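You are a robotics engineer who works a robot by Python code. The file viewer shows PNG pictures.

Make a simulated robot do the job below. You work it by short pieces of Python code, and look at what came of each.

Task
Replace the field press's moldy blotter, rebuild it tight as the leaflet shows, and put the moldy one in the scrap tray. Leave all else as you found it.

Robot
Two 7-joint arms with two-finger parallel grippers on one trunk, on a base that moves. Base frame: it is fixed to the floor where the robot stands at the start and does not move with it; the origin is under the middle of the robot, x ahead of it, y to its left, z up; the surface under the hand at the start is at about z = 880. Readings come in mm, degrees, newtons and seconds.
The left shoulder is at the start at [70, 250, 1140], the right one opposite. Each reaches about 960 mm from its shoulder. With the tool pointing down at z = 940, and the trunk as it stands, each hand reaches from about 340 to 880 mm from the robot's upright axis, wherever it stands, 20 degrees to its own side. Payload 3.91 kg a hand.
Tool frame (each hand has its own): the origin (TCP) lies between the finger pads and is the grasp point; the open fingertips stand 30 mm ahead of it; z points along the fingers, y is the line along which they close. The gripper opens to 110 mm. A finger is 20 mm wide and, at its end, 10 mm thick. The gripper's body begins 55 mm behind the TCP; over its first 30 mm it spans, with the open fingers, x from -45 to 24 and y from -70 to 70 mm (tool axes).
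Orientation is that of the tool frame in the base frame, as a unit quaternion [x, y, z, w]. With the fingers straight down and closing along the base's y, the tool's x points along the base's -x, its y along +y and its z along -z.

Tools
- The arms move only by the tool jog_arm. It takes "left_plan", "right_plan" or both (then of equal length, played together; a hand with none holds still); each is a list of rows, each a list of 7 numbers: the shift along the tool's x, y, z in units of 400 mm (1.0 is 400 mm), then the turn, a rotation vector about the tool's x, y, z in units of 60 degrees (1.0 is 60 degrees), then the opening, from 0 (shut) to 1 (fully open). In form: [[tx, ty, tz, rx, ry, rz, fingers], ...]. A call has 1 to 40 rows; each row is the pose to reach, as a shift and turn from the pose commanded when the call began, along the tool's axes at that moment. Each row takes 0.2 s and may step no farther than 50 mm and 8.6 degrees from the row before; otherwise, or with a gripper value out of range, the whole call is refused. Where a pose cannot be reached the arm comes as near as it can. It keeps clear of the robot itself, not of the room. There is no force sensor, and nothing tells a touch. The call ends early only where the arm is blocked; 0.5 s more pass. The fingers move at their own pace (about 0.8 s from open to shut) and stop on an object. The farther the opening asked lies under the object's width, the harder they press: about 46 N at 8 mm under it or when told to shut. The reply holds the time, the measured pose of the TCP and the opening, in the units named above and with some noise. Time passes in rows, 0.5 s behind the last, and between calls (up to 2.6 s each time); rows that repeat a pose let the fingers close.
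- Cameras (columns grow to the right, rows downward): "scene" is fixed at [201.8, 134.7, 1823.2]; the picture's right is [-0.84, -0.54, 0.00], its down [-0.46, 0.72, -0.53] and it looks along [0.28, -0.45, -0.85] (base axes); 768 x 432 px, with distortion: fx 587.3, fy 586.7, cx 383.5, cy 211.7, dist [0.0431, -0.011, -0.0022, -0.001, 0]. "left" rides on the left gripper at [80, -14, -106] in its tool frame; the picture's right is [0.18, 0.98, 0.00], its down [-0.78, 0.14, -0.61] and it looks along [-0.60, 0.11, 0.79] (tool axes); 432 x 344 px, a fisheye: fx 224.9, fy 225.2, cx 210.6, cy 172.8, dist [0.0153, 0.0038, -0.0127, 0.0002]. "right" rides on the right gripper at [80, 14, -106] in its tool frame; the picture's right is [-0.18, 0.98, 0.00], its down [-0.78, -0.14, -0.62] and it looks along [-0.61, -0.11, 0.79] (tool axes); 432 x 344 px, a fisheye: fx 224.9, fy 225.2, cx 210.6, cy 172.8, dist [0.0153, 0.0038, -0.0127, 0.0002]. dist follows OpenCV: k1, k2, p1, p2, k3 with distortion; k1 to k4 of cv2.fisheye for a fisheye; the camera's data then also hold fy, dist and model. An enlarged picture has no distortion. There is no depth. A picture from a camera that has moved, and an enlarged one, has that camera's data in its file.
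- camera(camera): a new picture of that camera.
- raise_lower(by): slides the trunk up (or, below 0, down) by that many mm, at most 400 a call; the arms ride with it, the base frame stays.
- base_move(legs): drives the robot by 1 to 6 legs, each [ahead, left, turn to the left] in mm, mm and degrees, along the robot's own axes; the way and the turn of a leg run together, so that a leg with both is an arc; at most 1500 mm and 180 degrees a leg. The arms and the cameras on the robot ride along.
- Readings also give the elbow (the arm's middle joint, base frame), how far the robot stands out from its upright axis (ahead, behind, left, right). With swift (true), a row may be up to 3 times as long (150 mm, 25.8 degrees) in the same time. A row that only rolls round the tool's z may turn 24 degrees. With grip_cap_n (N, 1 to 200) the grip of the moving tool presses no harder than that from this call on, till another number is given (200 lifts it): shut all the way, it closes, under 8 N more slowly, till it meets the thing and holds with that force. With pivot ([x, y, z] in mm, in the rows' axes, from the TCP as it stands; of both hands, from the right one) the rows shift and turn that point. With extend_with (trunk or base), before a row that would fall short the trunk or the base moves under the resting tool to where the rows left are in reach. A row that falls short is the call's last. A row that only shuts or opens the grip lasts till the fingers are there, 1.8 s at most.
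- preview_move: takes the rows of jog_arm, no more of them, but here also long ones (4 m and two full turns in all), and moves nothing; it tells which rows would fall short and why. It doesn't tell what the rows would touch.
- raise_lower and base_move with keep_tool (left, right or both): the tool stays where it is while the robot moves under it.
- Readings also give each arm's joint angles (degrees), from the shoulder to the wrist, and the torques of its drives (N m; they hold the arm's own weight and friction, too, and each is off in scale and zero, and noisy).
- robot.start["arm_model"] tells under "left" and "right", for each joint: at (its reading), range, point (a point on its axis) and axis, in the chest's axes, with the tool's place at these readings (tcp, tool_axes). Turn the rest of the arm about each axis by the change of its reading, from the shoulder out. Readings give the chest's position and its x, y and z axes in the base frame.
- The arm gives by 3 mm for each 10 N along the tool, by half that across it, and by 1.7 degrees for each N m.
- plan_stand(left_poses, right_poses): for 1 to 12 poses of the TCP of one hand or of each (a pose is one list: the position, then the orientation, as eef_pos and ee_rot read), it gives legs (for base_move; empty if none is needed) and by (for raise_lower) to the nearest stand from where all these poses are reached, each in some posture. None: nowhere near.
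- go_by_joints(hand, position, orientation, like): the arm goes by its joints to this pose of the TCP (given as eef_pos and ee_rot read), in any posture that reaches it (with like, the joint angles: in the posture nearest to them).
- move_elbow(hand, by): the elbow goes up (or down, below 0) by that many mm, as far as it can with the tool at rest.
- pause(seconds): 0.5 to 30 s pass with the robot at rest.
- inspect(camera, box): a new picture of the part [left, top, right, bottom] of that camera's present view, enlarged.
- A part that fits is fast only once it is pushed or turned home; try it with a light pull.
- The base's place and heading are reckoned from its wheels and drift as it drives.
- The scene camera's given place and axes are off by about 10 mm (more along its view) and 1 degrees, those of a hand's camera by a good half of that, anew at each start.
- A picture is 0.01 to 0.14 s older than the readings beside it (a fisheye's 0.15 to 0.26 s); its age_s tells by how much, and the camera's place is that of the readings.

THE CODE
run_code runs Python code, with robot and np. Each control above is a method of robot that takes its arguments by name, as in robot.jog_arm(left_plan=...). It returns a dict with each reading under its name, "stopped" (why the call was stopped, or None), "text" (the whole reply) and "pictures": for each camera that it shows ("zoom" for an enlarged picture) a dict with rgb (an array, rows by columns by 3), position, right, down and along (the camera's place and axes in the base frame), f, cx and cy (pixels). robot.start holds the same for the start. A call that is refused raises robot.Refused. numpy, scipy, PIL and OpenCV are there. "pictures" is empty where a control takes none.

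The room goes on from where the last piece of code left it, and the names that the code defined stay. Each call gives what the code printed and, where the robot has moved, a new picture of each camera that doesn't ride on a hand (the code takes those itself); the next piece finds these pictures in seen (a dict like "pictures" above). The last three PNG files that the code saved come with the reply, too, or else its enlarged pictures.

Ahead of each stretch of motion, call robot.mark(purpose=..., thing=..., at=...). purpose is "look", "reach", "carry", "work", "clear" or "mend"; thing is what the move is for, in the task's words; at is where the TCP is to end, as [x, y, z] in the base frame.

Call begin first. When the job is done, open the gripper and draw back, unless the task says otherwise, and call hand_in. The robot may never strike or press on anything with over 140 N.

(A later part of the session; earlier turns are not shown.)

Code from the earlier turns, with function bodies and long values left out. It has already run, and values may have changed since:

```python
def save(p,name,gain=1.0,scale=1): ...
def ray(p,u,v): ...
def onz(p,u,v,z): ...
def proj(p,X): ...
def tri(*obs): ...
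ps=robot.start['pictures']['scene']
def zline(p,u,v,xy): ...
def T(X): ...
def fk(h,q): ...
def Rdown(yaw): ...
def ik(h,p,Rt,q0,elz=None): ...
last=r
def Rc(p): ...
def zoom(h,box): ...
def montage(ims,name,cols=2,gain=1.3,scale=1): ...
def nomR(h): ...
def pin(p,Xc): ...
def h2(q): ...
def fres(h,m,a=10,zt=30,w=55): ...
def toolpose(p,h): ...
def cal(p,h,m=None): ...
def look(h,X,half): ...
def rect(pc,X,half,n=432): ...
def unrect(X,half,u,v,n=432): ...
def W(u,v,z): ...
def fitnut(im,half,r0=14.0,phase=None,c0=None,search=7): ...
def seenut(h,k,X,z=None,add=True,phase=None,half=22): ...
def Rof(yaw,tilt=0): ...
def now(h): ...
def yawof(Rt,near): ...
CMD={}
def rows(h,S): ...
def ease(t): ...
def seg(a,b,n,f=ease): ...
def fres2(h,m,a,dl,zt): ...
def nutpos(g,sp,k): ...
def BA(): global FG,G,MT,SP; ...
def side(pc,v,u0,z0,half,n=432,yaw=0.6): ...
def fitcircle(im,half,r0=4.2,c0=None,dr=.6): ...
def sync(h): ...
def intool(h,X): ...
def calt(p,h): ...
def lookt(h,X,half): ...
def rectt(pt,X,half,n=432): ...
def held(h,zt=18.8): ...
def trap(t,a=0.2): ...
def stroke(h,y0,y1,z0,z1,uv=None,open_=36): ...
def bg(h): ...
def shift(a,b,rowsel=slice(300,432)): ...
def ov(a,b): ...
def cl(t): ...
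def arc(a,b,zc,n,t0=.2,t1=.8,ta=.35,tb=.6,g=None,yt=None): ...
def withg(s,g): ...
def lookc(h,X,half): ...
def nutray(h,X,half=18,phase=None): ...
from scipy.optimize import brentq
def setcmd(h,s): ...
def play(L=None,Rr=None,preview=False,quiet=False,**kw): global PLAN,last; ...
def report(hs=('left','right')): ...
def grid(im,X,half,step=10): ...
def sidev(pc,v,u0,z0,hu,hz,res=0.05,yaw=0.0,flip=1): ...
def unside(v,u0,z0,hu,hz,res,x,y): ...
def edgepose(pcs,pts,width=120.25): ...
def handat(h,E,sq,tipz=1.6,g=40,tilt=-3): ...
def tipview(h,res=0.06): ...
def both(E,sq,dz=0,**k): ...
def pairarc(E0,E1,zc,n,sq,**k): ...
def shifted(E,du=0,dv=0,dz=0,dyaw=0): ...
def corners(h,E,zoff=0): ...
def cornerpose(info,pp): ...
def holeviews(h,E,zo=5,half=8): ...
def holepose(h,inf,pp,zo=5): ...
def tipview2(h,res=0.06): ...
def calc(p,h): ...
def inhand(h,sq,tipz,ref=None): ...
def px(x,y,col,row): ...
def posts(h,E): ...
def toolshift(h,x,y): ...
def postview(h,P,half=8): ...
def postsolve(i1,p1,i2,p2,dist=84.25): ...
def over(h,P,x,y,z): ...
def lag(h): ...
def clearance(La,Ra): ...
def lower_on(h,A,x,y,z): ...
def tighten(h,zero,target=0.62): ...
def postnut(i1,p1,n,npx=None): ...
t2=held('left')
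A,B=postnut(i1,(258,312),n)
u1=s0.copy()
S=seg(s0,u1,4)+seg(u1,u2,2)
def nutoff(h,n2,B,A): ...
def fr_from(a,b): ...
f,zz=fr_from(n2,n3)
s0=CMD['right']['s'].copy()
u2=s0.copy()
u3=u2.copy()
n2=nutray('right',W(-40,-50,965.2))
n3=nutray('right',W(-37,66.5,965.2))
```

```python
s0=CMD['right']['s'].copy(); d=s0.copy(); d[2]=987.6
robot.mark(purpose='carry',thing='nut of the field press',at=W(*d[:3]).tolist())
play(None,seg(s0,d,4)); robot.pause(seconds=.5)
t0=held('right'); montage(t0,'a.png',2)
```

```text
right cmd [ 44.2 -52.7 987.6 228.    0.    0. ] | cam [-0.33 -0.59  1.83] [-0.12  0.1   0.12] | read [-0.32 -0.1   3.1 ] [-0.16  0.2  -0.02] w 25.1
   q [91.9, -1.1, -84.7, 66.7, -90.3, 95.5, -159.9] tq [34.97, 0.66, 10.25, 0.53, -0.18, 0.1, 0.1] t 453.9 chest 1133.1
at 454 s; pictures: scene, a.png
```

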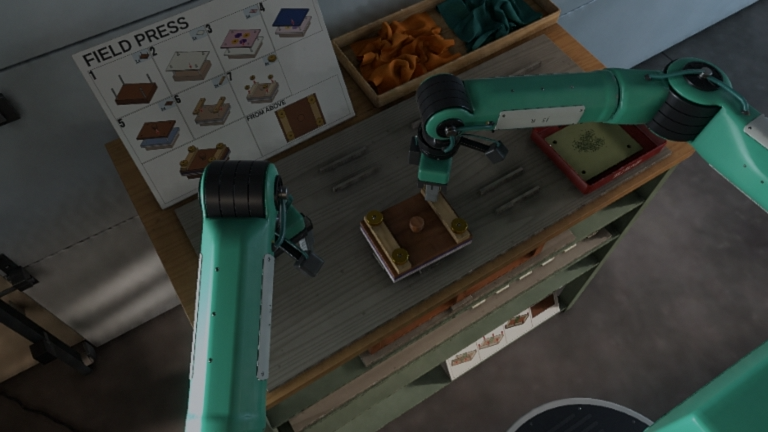

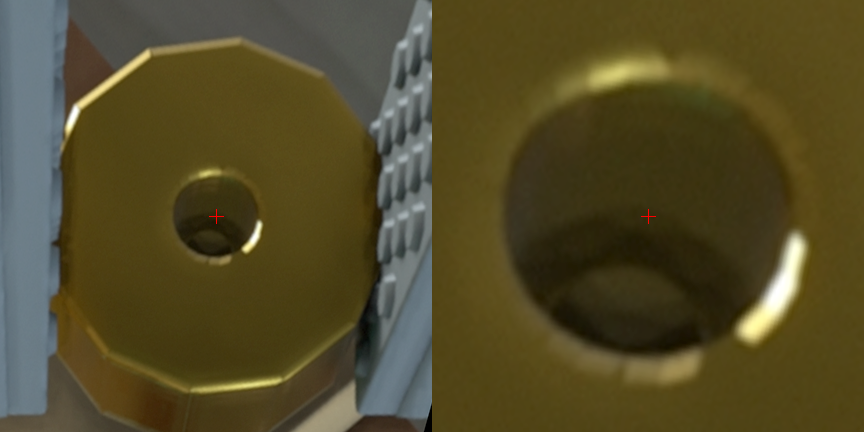

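```python
d=CMD['right']['s'].copy(); d[2]=987.0; e=d.copy(); e[3]=-87; e[2]=986.4
robot.mark(purpose='work',thing='nut of the field press (screw on)',at=W(*e[:3]).tolist())
play(None,seg(d,e,17,trap),quiet=True); robot.pause(seconds=.5); report(['right']); t1=held('right')
montage(t0+t1,'a.png',4)
```

```text
right cmd [ 44.2 -52.7 986.4 -87.    0.    0. ] | cam [-1.21  0.04  2.09] [0.16 0.18 0.18] | read [-0.55 -1.52  4.1 ] [ 0.28  0.19 -0.  ] w 24.9
   q [89.6, -1.2, -81.8, 67.1, -94.0, 97.3, 155.1] tq [31.92, 0.97, 7.77, 0.96, 0.05, 0.92, 0.06] t 458.1 chest 1135.8
at 459 s; pictures: scene, a.png
```

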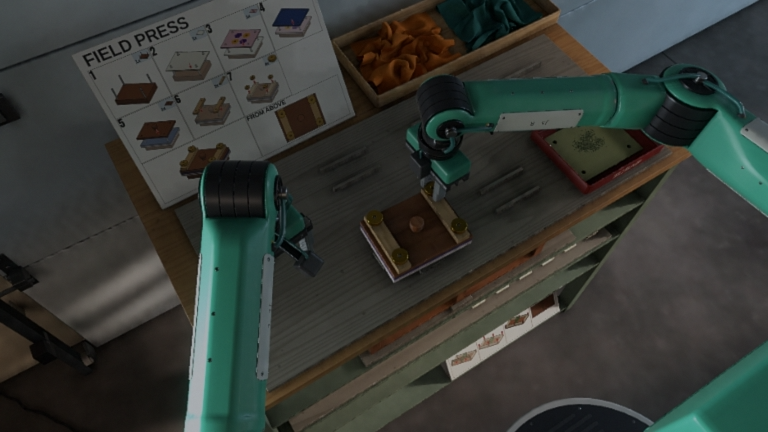

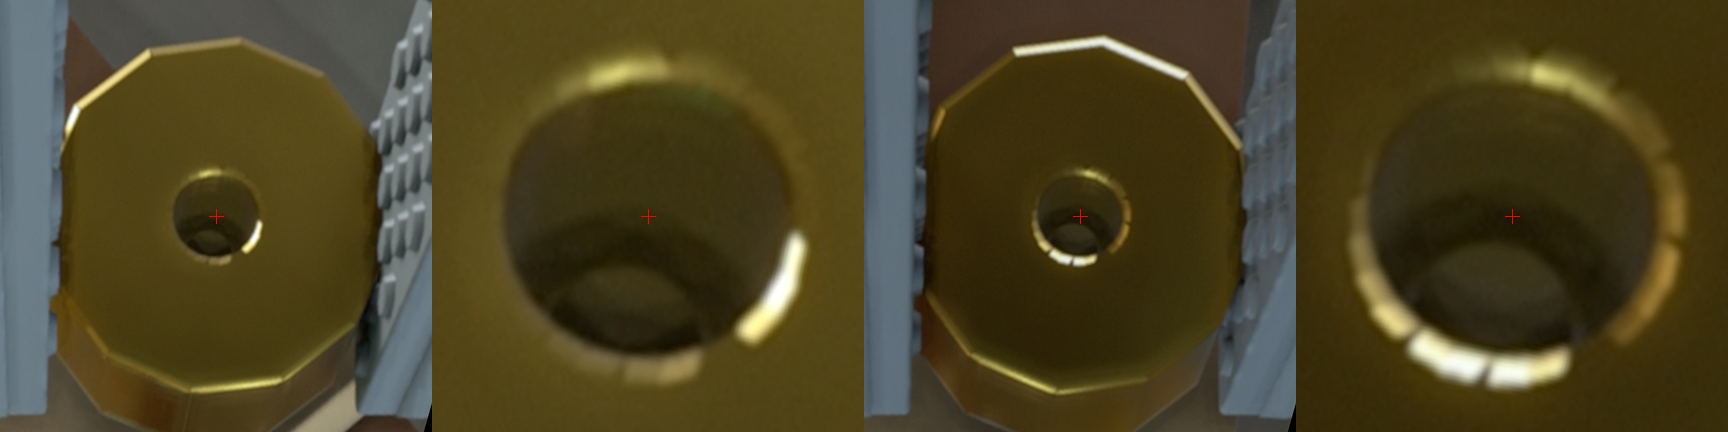

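```python
z=987.3
for i in range(3):
    play(None,stroke('right',228,-87,z,z-0.9,uv=[44.2,-52.2]),quiet=True); z-=.875
    print(last['right_gripper_width'],last['right_joint angles'],last['right_joint torques'],last['time_s'])
play(None,stroke('right',183,-25,z,z-0.7),quiet=True)
tighten('right',0.01)
robot.pause(seconds=.5); report(['right']); t2=held('right'); montage(t1+t2,'a.png',4)
```

```text
24.9 [89.2, -1.3, -82.1, 67.0, -94.0, 96.9, 154.9] [35.61, 0.43, 10.49, 0.62, -0.25, 0.36, -0.05] 466.8
24.9 [89.7, -1.3, -82.6, 66.9, -93.4, 96.5, 155.0] [36.51, -0.48, 11.34, 0.45, -0.26, -0.26, 0.08] 475.0
24.9 [89.4, -1.2, -82.8, 67.1, -93.6, 96.2, 155.3] [35.55, 0.1, 11.07, 0.82, 0.08, 0.17, 0.0] 483.1
  yaw -25.0 torque 0.28 lag -0.16 w 24.9
  yaw -57.6 torque 0.57 lag -0.8 w 25.9
  yaw -68.7 torque 0.3 lag -0.49 w 26.4
  yaw -99.8 torque 0.47 lag -0.98 w 25.3
  yaw -118.3 torque 0.29 lag -0.34 w 27.0
Traceback (most recent call last):
  File "code105", line 7, in <module>
    tighten('right',0.01)
    ~~~~~~~^^^^^^^^^^^^^^
  File "code91", line 8, in tighten
    play(*((S,None) if h=='left' else (None,S)),quiet=True)
    ~~~~^^^^^^^^^^^^^^^^^^^^^^^^^^^^^^^^^^^^^^^^^^^^^^^^^^^
  File "code41", line 12, in play
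    if 'every row is in reach' not in r['text']: raise RuntimeError('preview: '+r['text'])
                                                 ^^^^^^^^^^^^^^^^^^^^^^^^^^^^^^^^^^^^^^^^^
RuntimeError: preview: right hand would fall short: row 2, 3, 4 (row 2: joint 3, 7 at its end (1 is at the shoulder); short by 1.0 mm and 6.0 degrees; another posture of the arm reaches the last pose; with extend_with the robot looks for a place from which the rows are in reach)
at 495 s; pictures: scene
```

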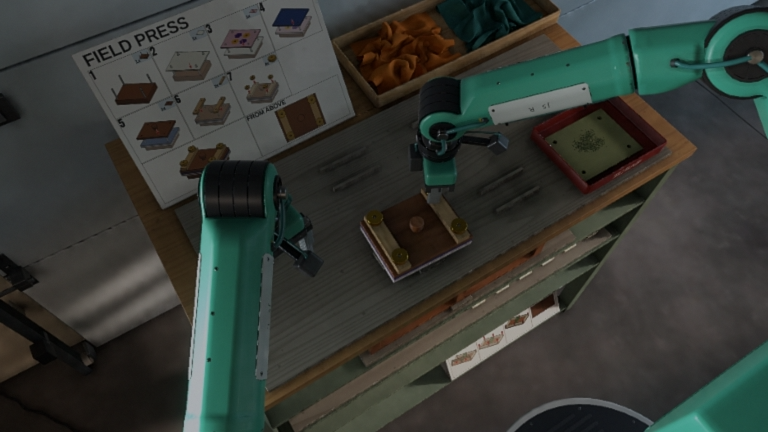

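```python
report(['right']); t2=held('right'); montage(t1+t2,'a.png',4)
```

```text
right cmd [  44.2   -52.2   983.97 -118.33    0.      0.  ] | cam [-0.19  0.71  0.58] [ 0.05 -0.03 -0.12] | read [-1.96 -1.35  1.43] [ 0.11  0.04 -0.34] w 27.0
   q [119.3, -10.8, -132.3, 67.2, -40.2, 65.0, 173.0] tq [38.26, 5.57, 6.39, -6.35, -0.32, 0.25, 0.3] t 495.3 chest 1139.7
at 495 s; pictures: a.png
```

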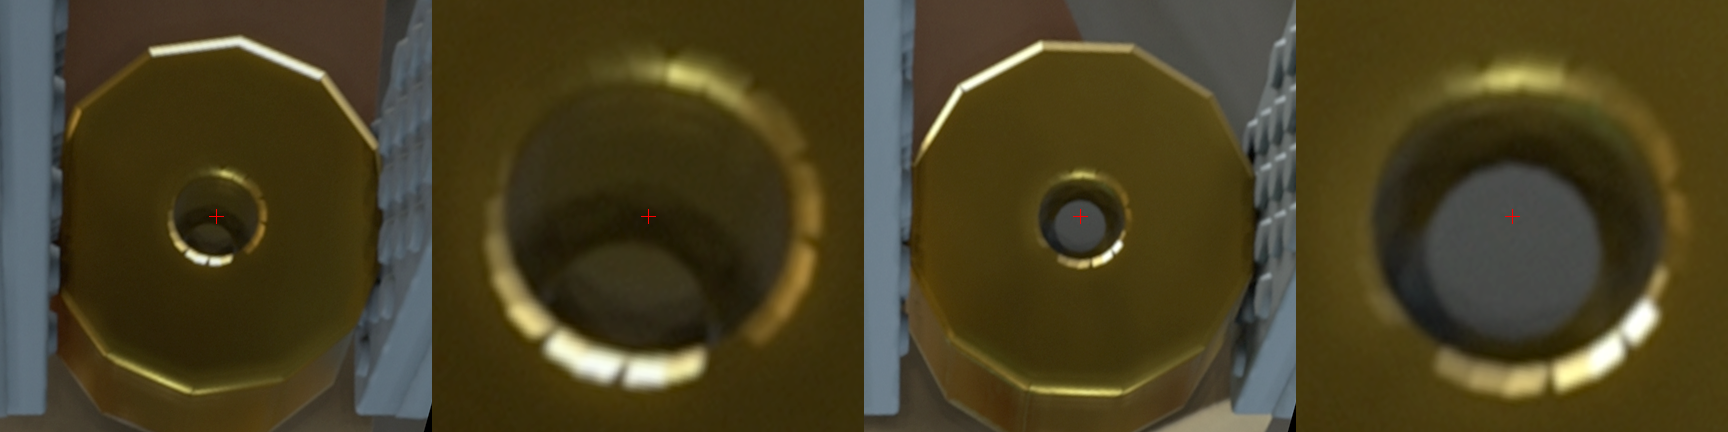

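```python
so=withg(CMD['right']['s'],48)
robot.mark(purpose='clear',thing='field press',at=W(20,-200,1100).tolist())
play(None,[so]+arc(so,[20,-200,1100,-85,0,110],1100,16,t0=.22,t1=1,ta=.8,tb=.95,yt=(0,.6))); robot.pause(seconds=1)
save(robot.inspect(camera='scene',box=[352,172,482,292])['pictures']['zoom'],'a.png',1.7,1.8)
save(robot.inspect(camera='scene',box=[440,60,700,230])['pictures']['zoom'],'b.png',1.6,1.3)
montage([lookc('right',W(2,-60,935),75),lookc('left',W(2,60,935),85)],'c.png',2,1.4,2)
```

```text
right cmd [  20. -200. 1100.  -85.    0.  110.] | cam [-2.4  -0.87  0.61] [0.11 0.08 0.05] | read [-0.75 -1.71  2.1 ] [ 0.19  0.13 -0.16] w 108.8
   q [131.0, 11.7, -126.6, 85.9, -46.1, 72.5, 138.7] tq [31.87, 1.23, 8.07, -5.42, -0.08, -0.04, 0.08] t 499.9 chest 1140.4
at 501 s; pictures: scene, a.png, b.png, c.png
```

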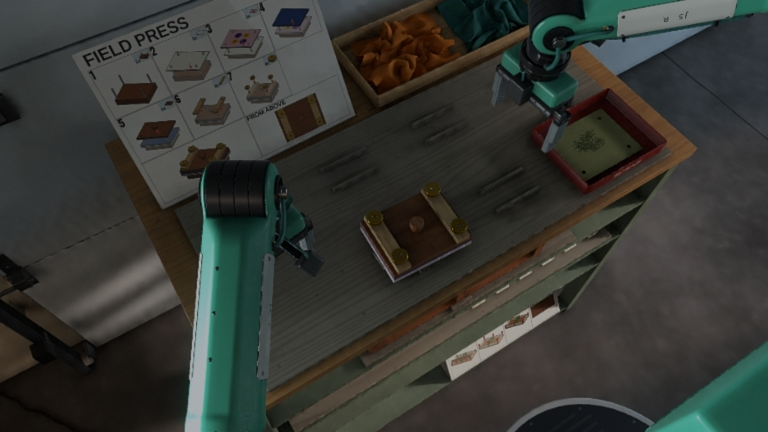

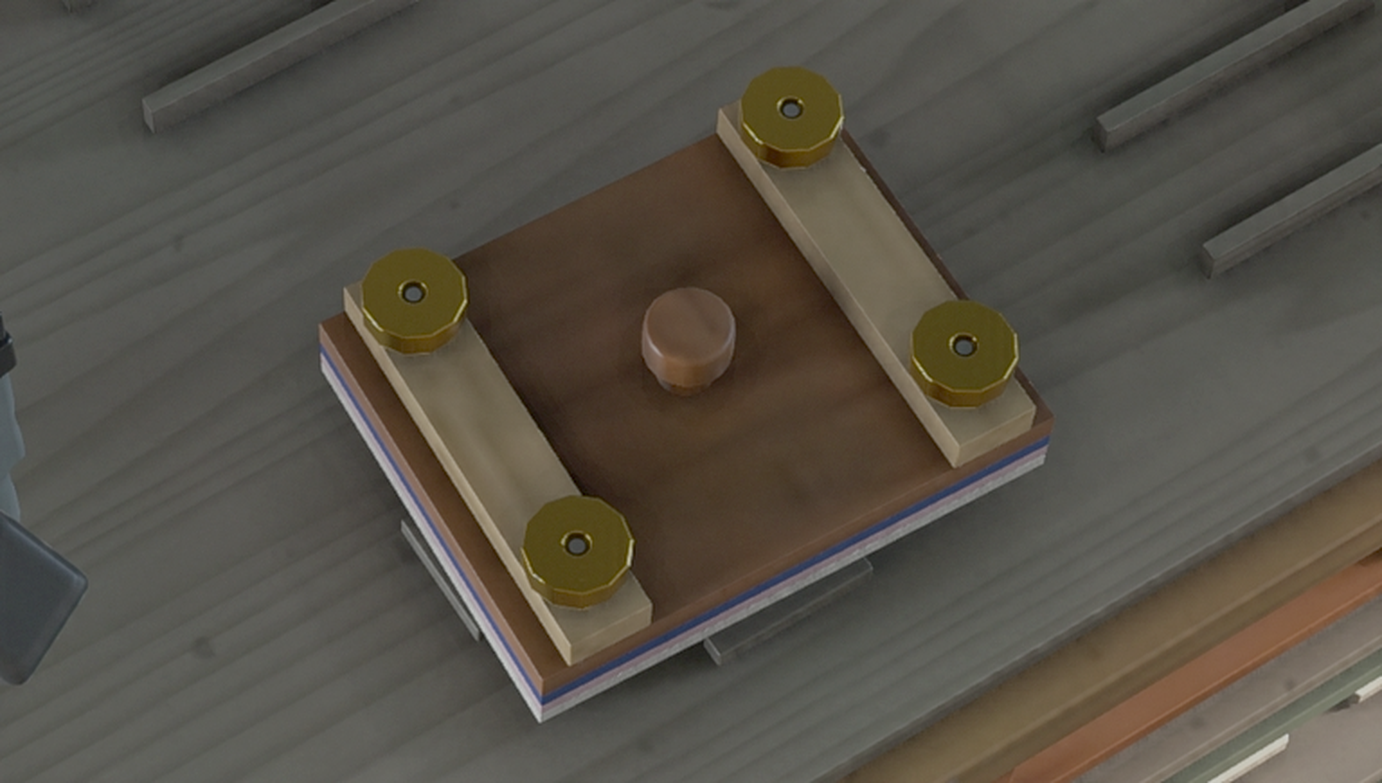

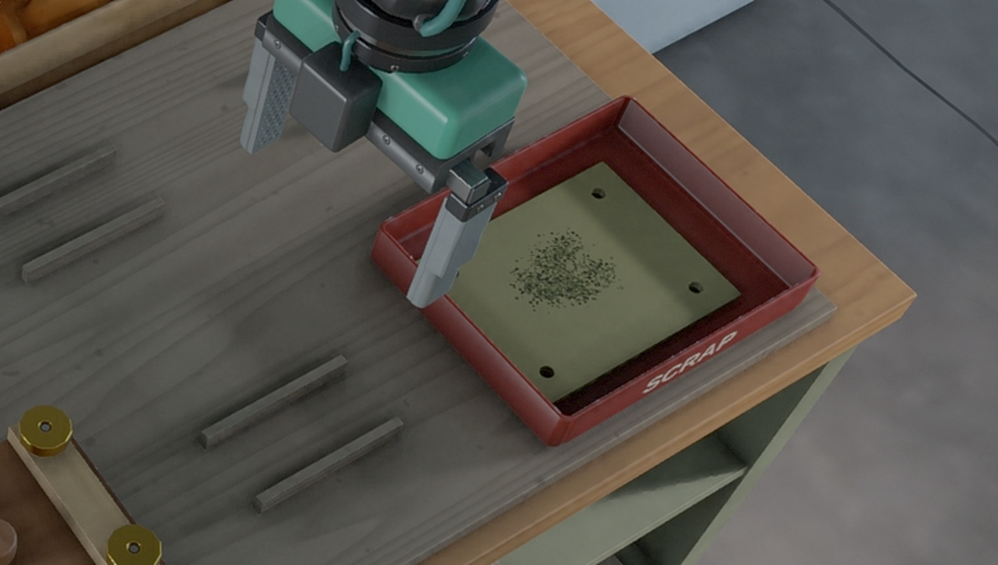

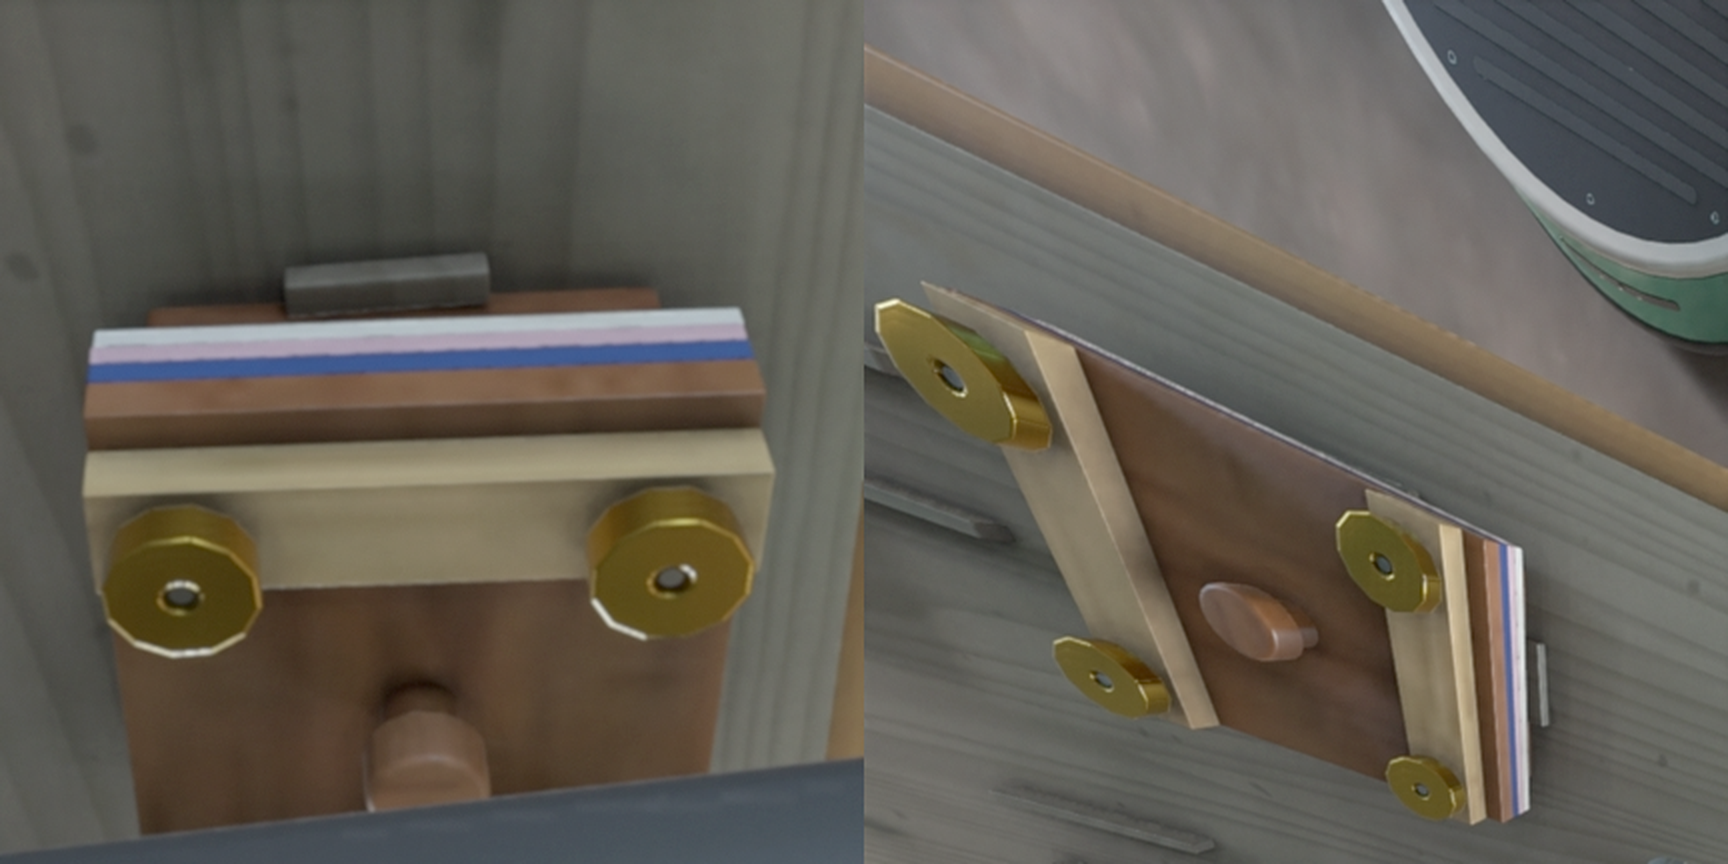

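```python
for h,k_,X in (('left','FL',W(45,61,967)),('left','NL',W(-39,63,967)),('right','NR',W(-40,-50,965.5)),('right','FR',W(44,-52,965.5))):
    n=nutray(h,X); print(k_,T(n[2]),'phase',round(n[4],1))
s1=robot.camera(camera='scene')['pictures']['scene']
save({'rgb':ov(ps['rgb'],s1['rgb'])},'a.png',1.6,1.8)
```

```text
FL [ 46.53  60.37 967.  ] phase 18.9
NL [-37.55  62.72 967.  ] phase 3.9
NR [-38.52 -47.91 965.5 ] phase 13.4
FR [ 45.62 -50.74 965.5 ] phase 16.6
at 501 s; pictures: a.png
```

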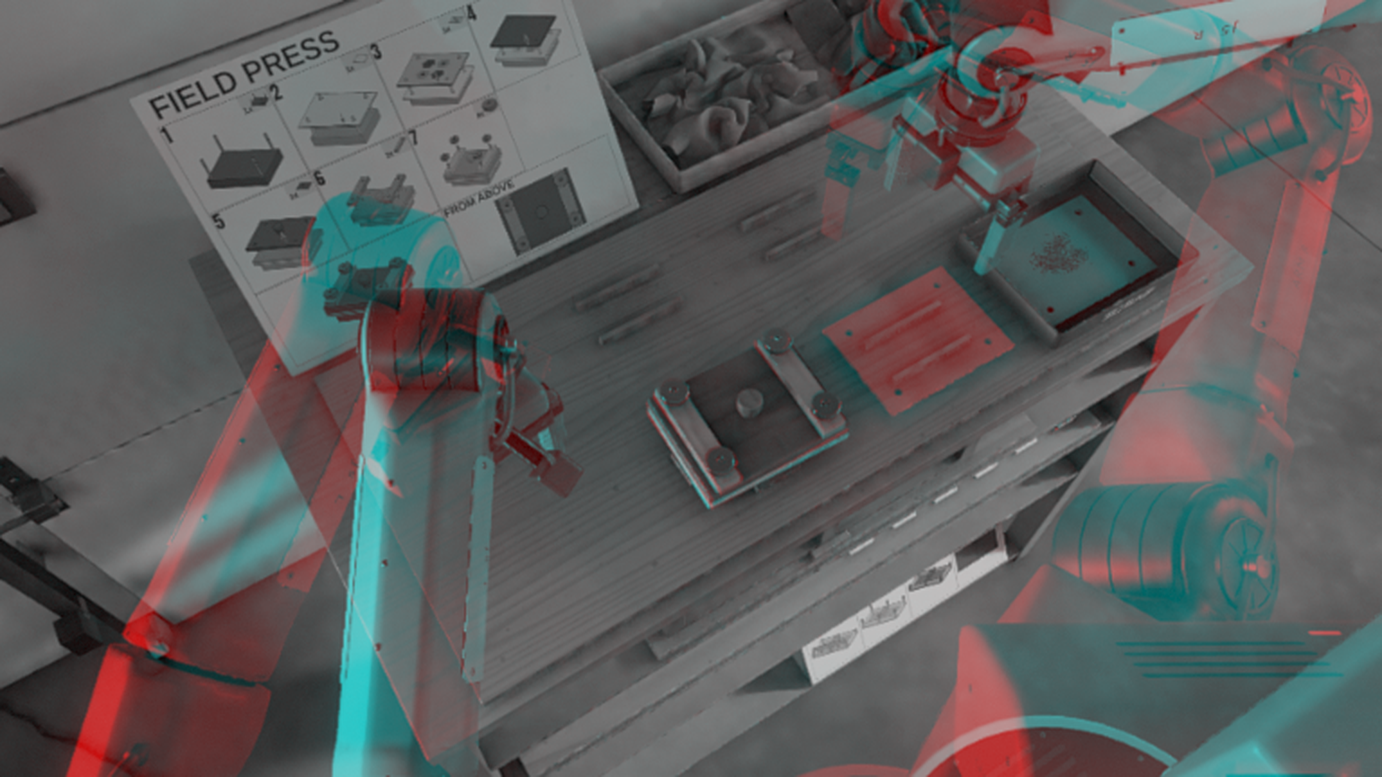

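Request:
hand_in()

```text
Handed in.
```

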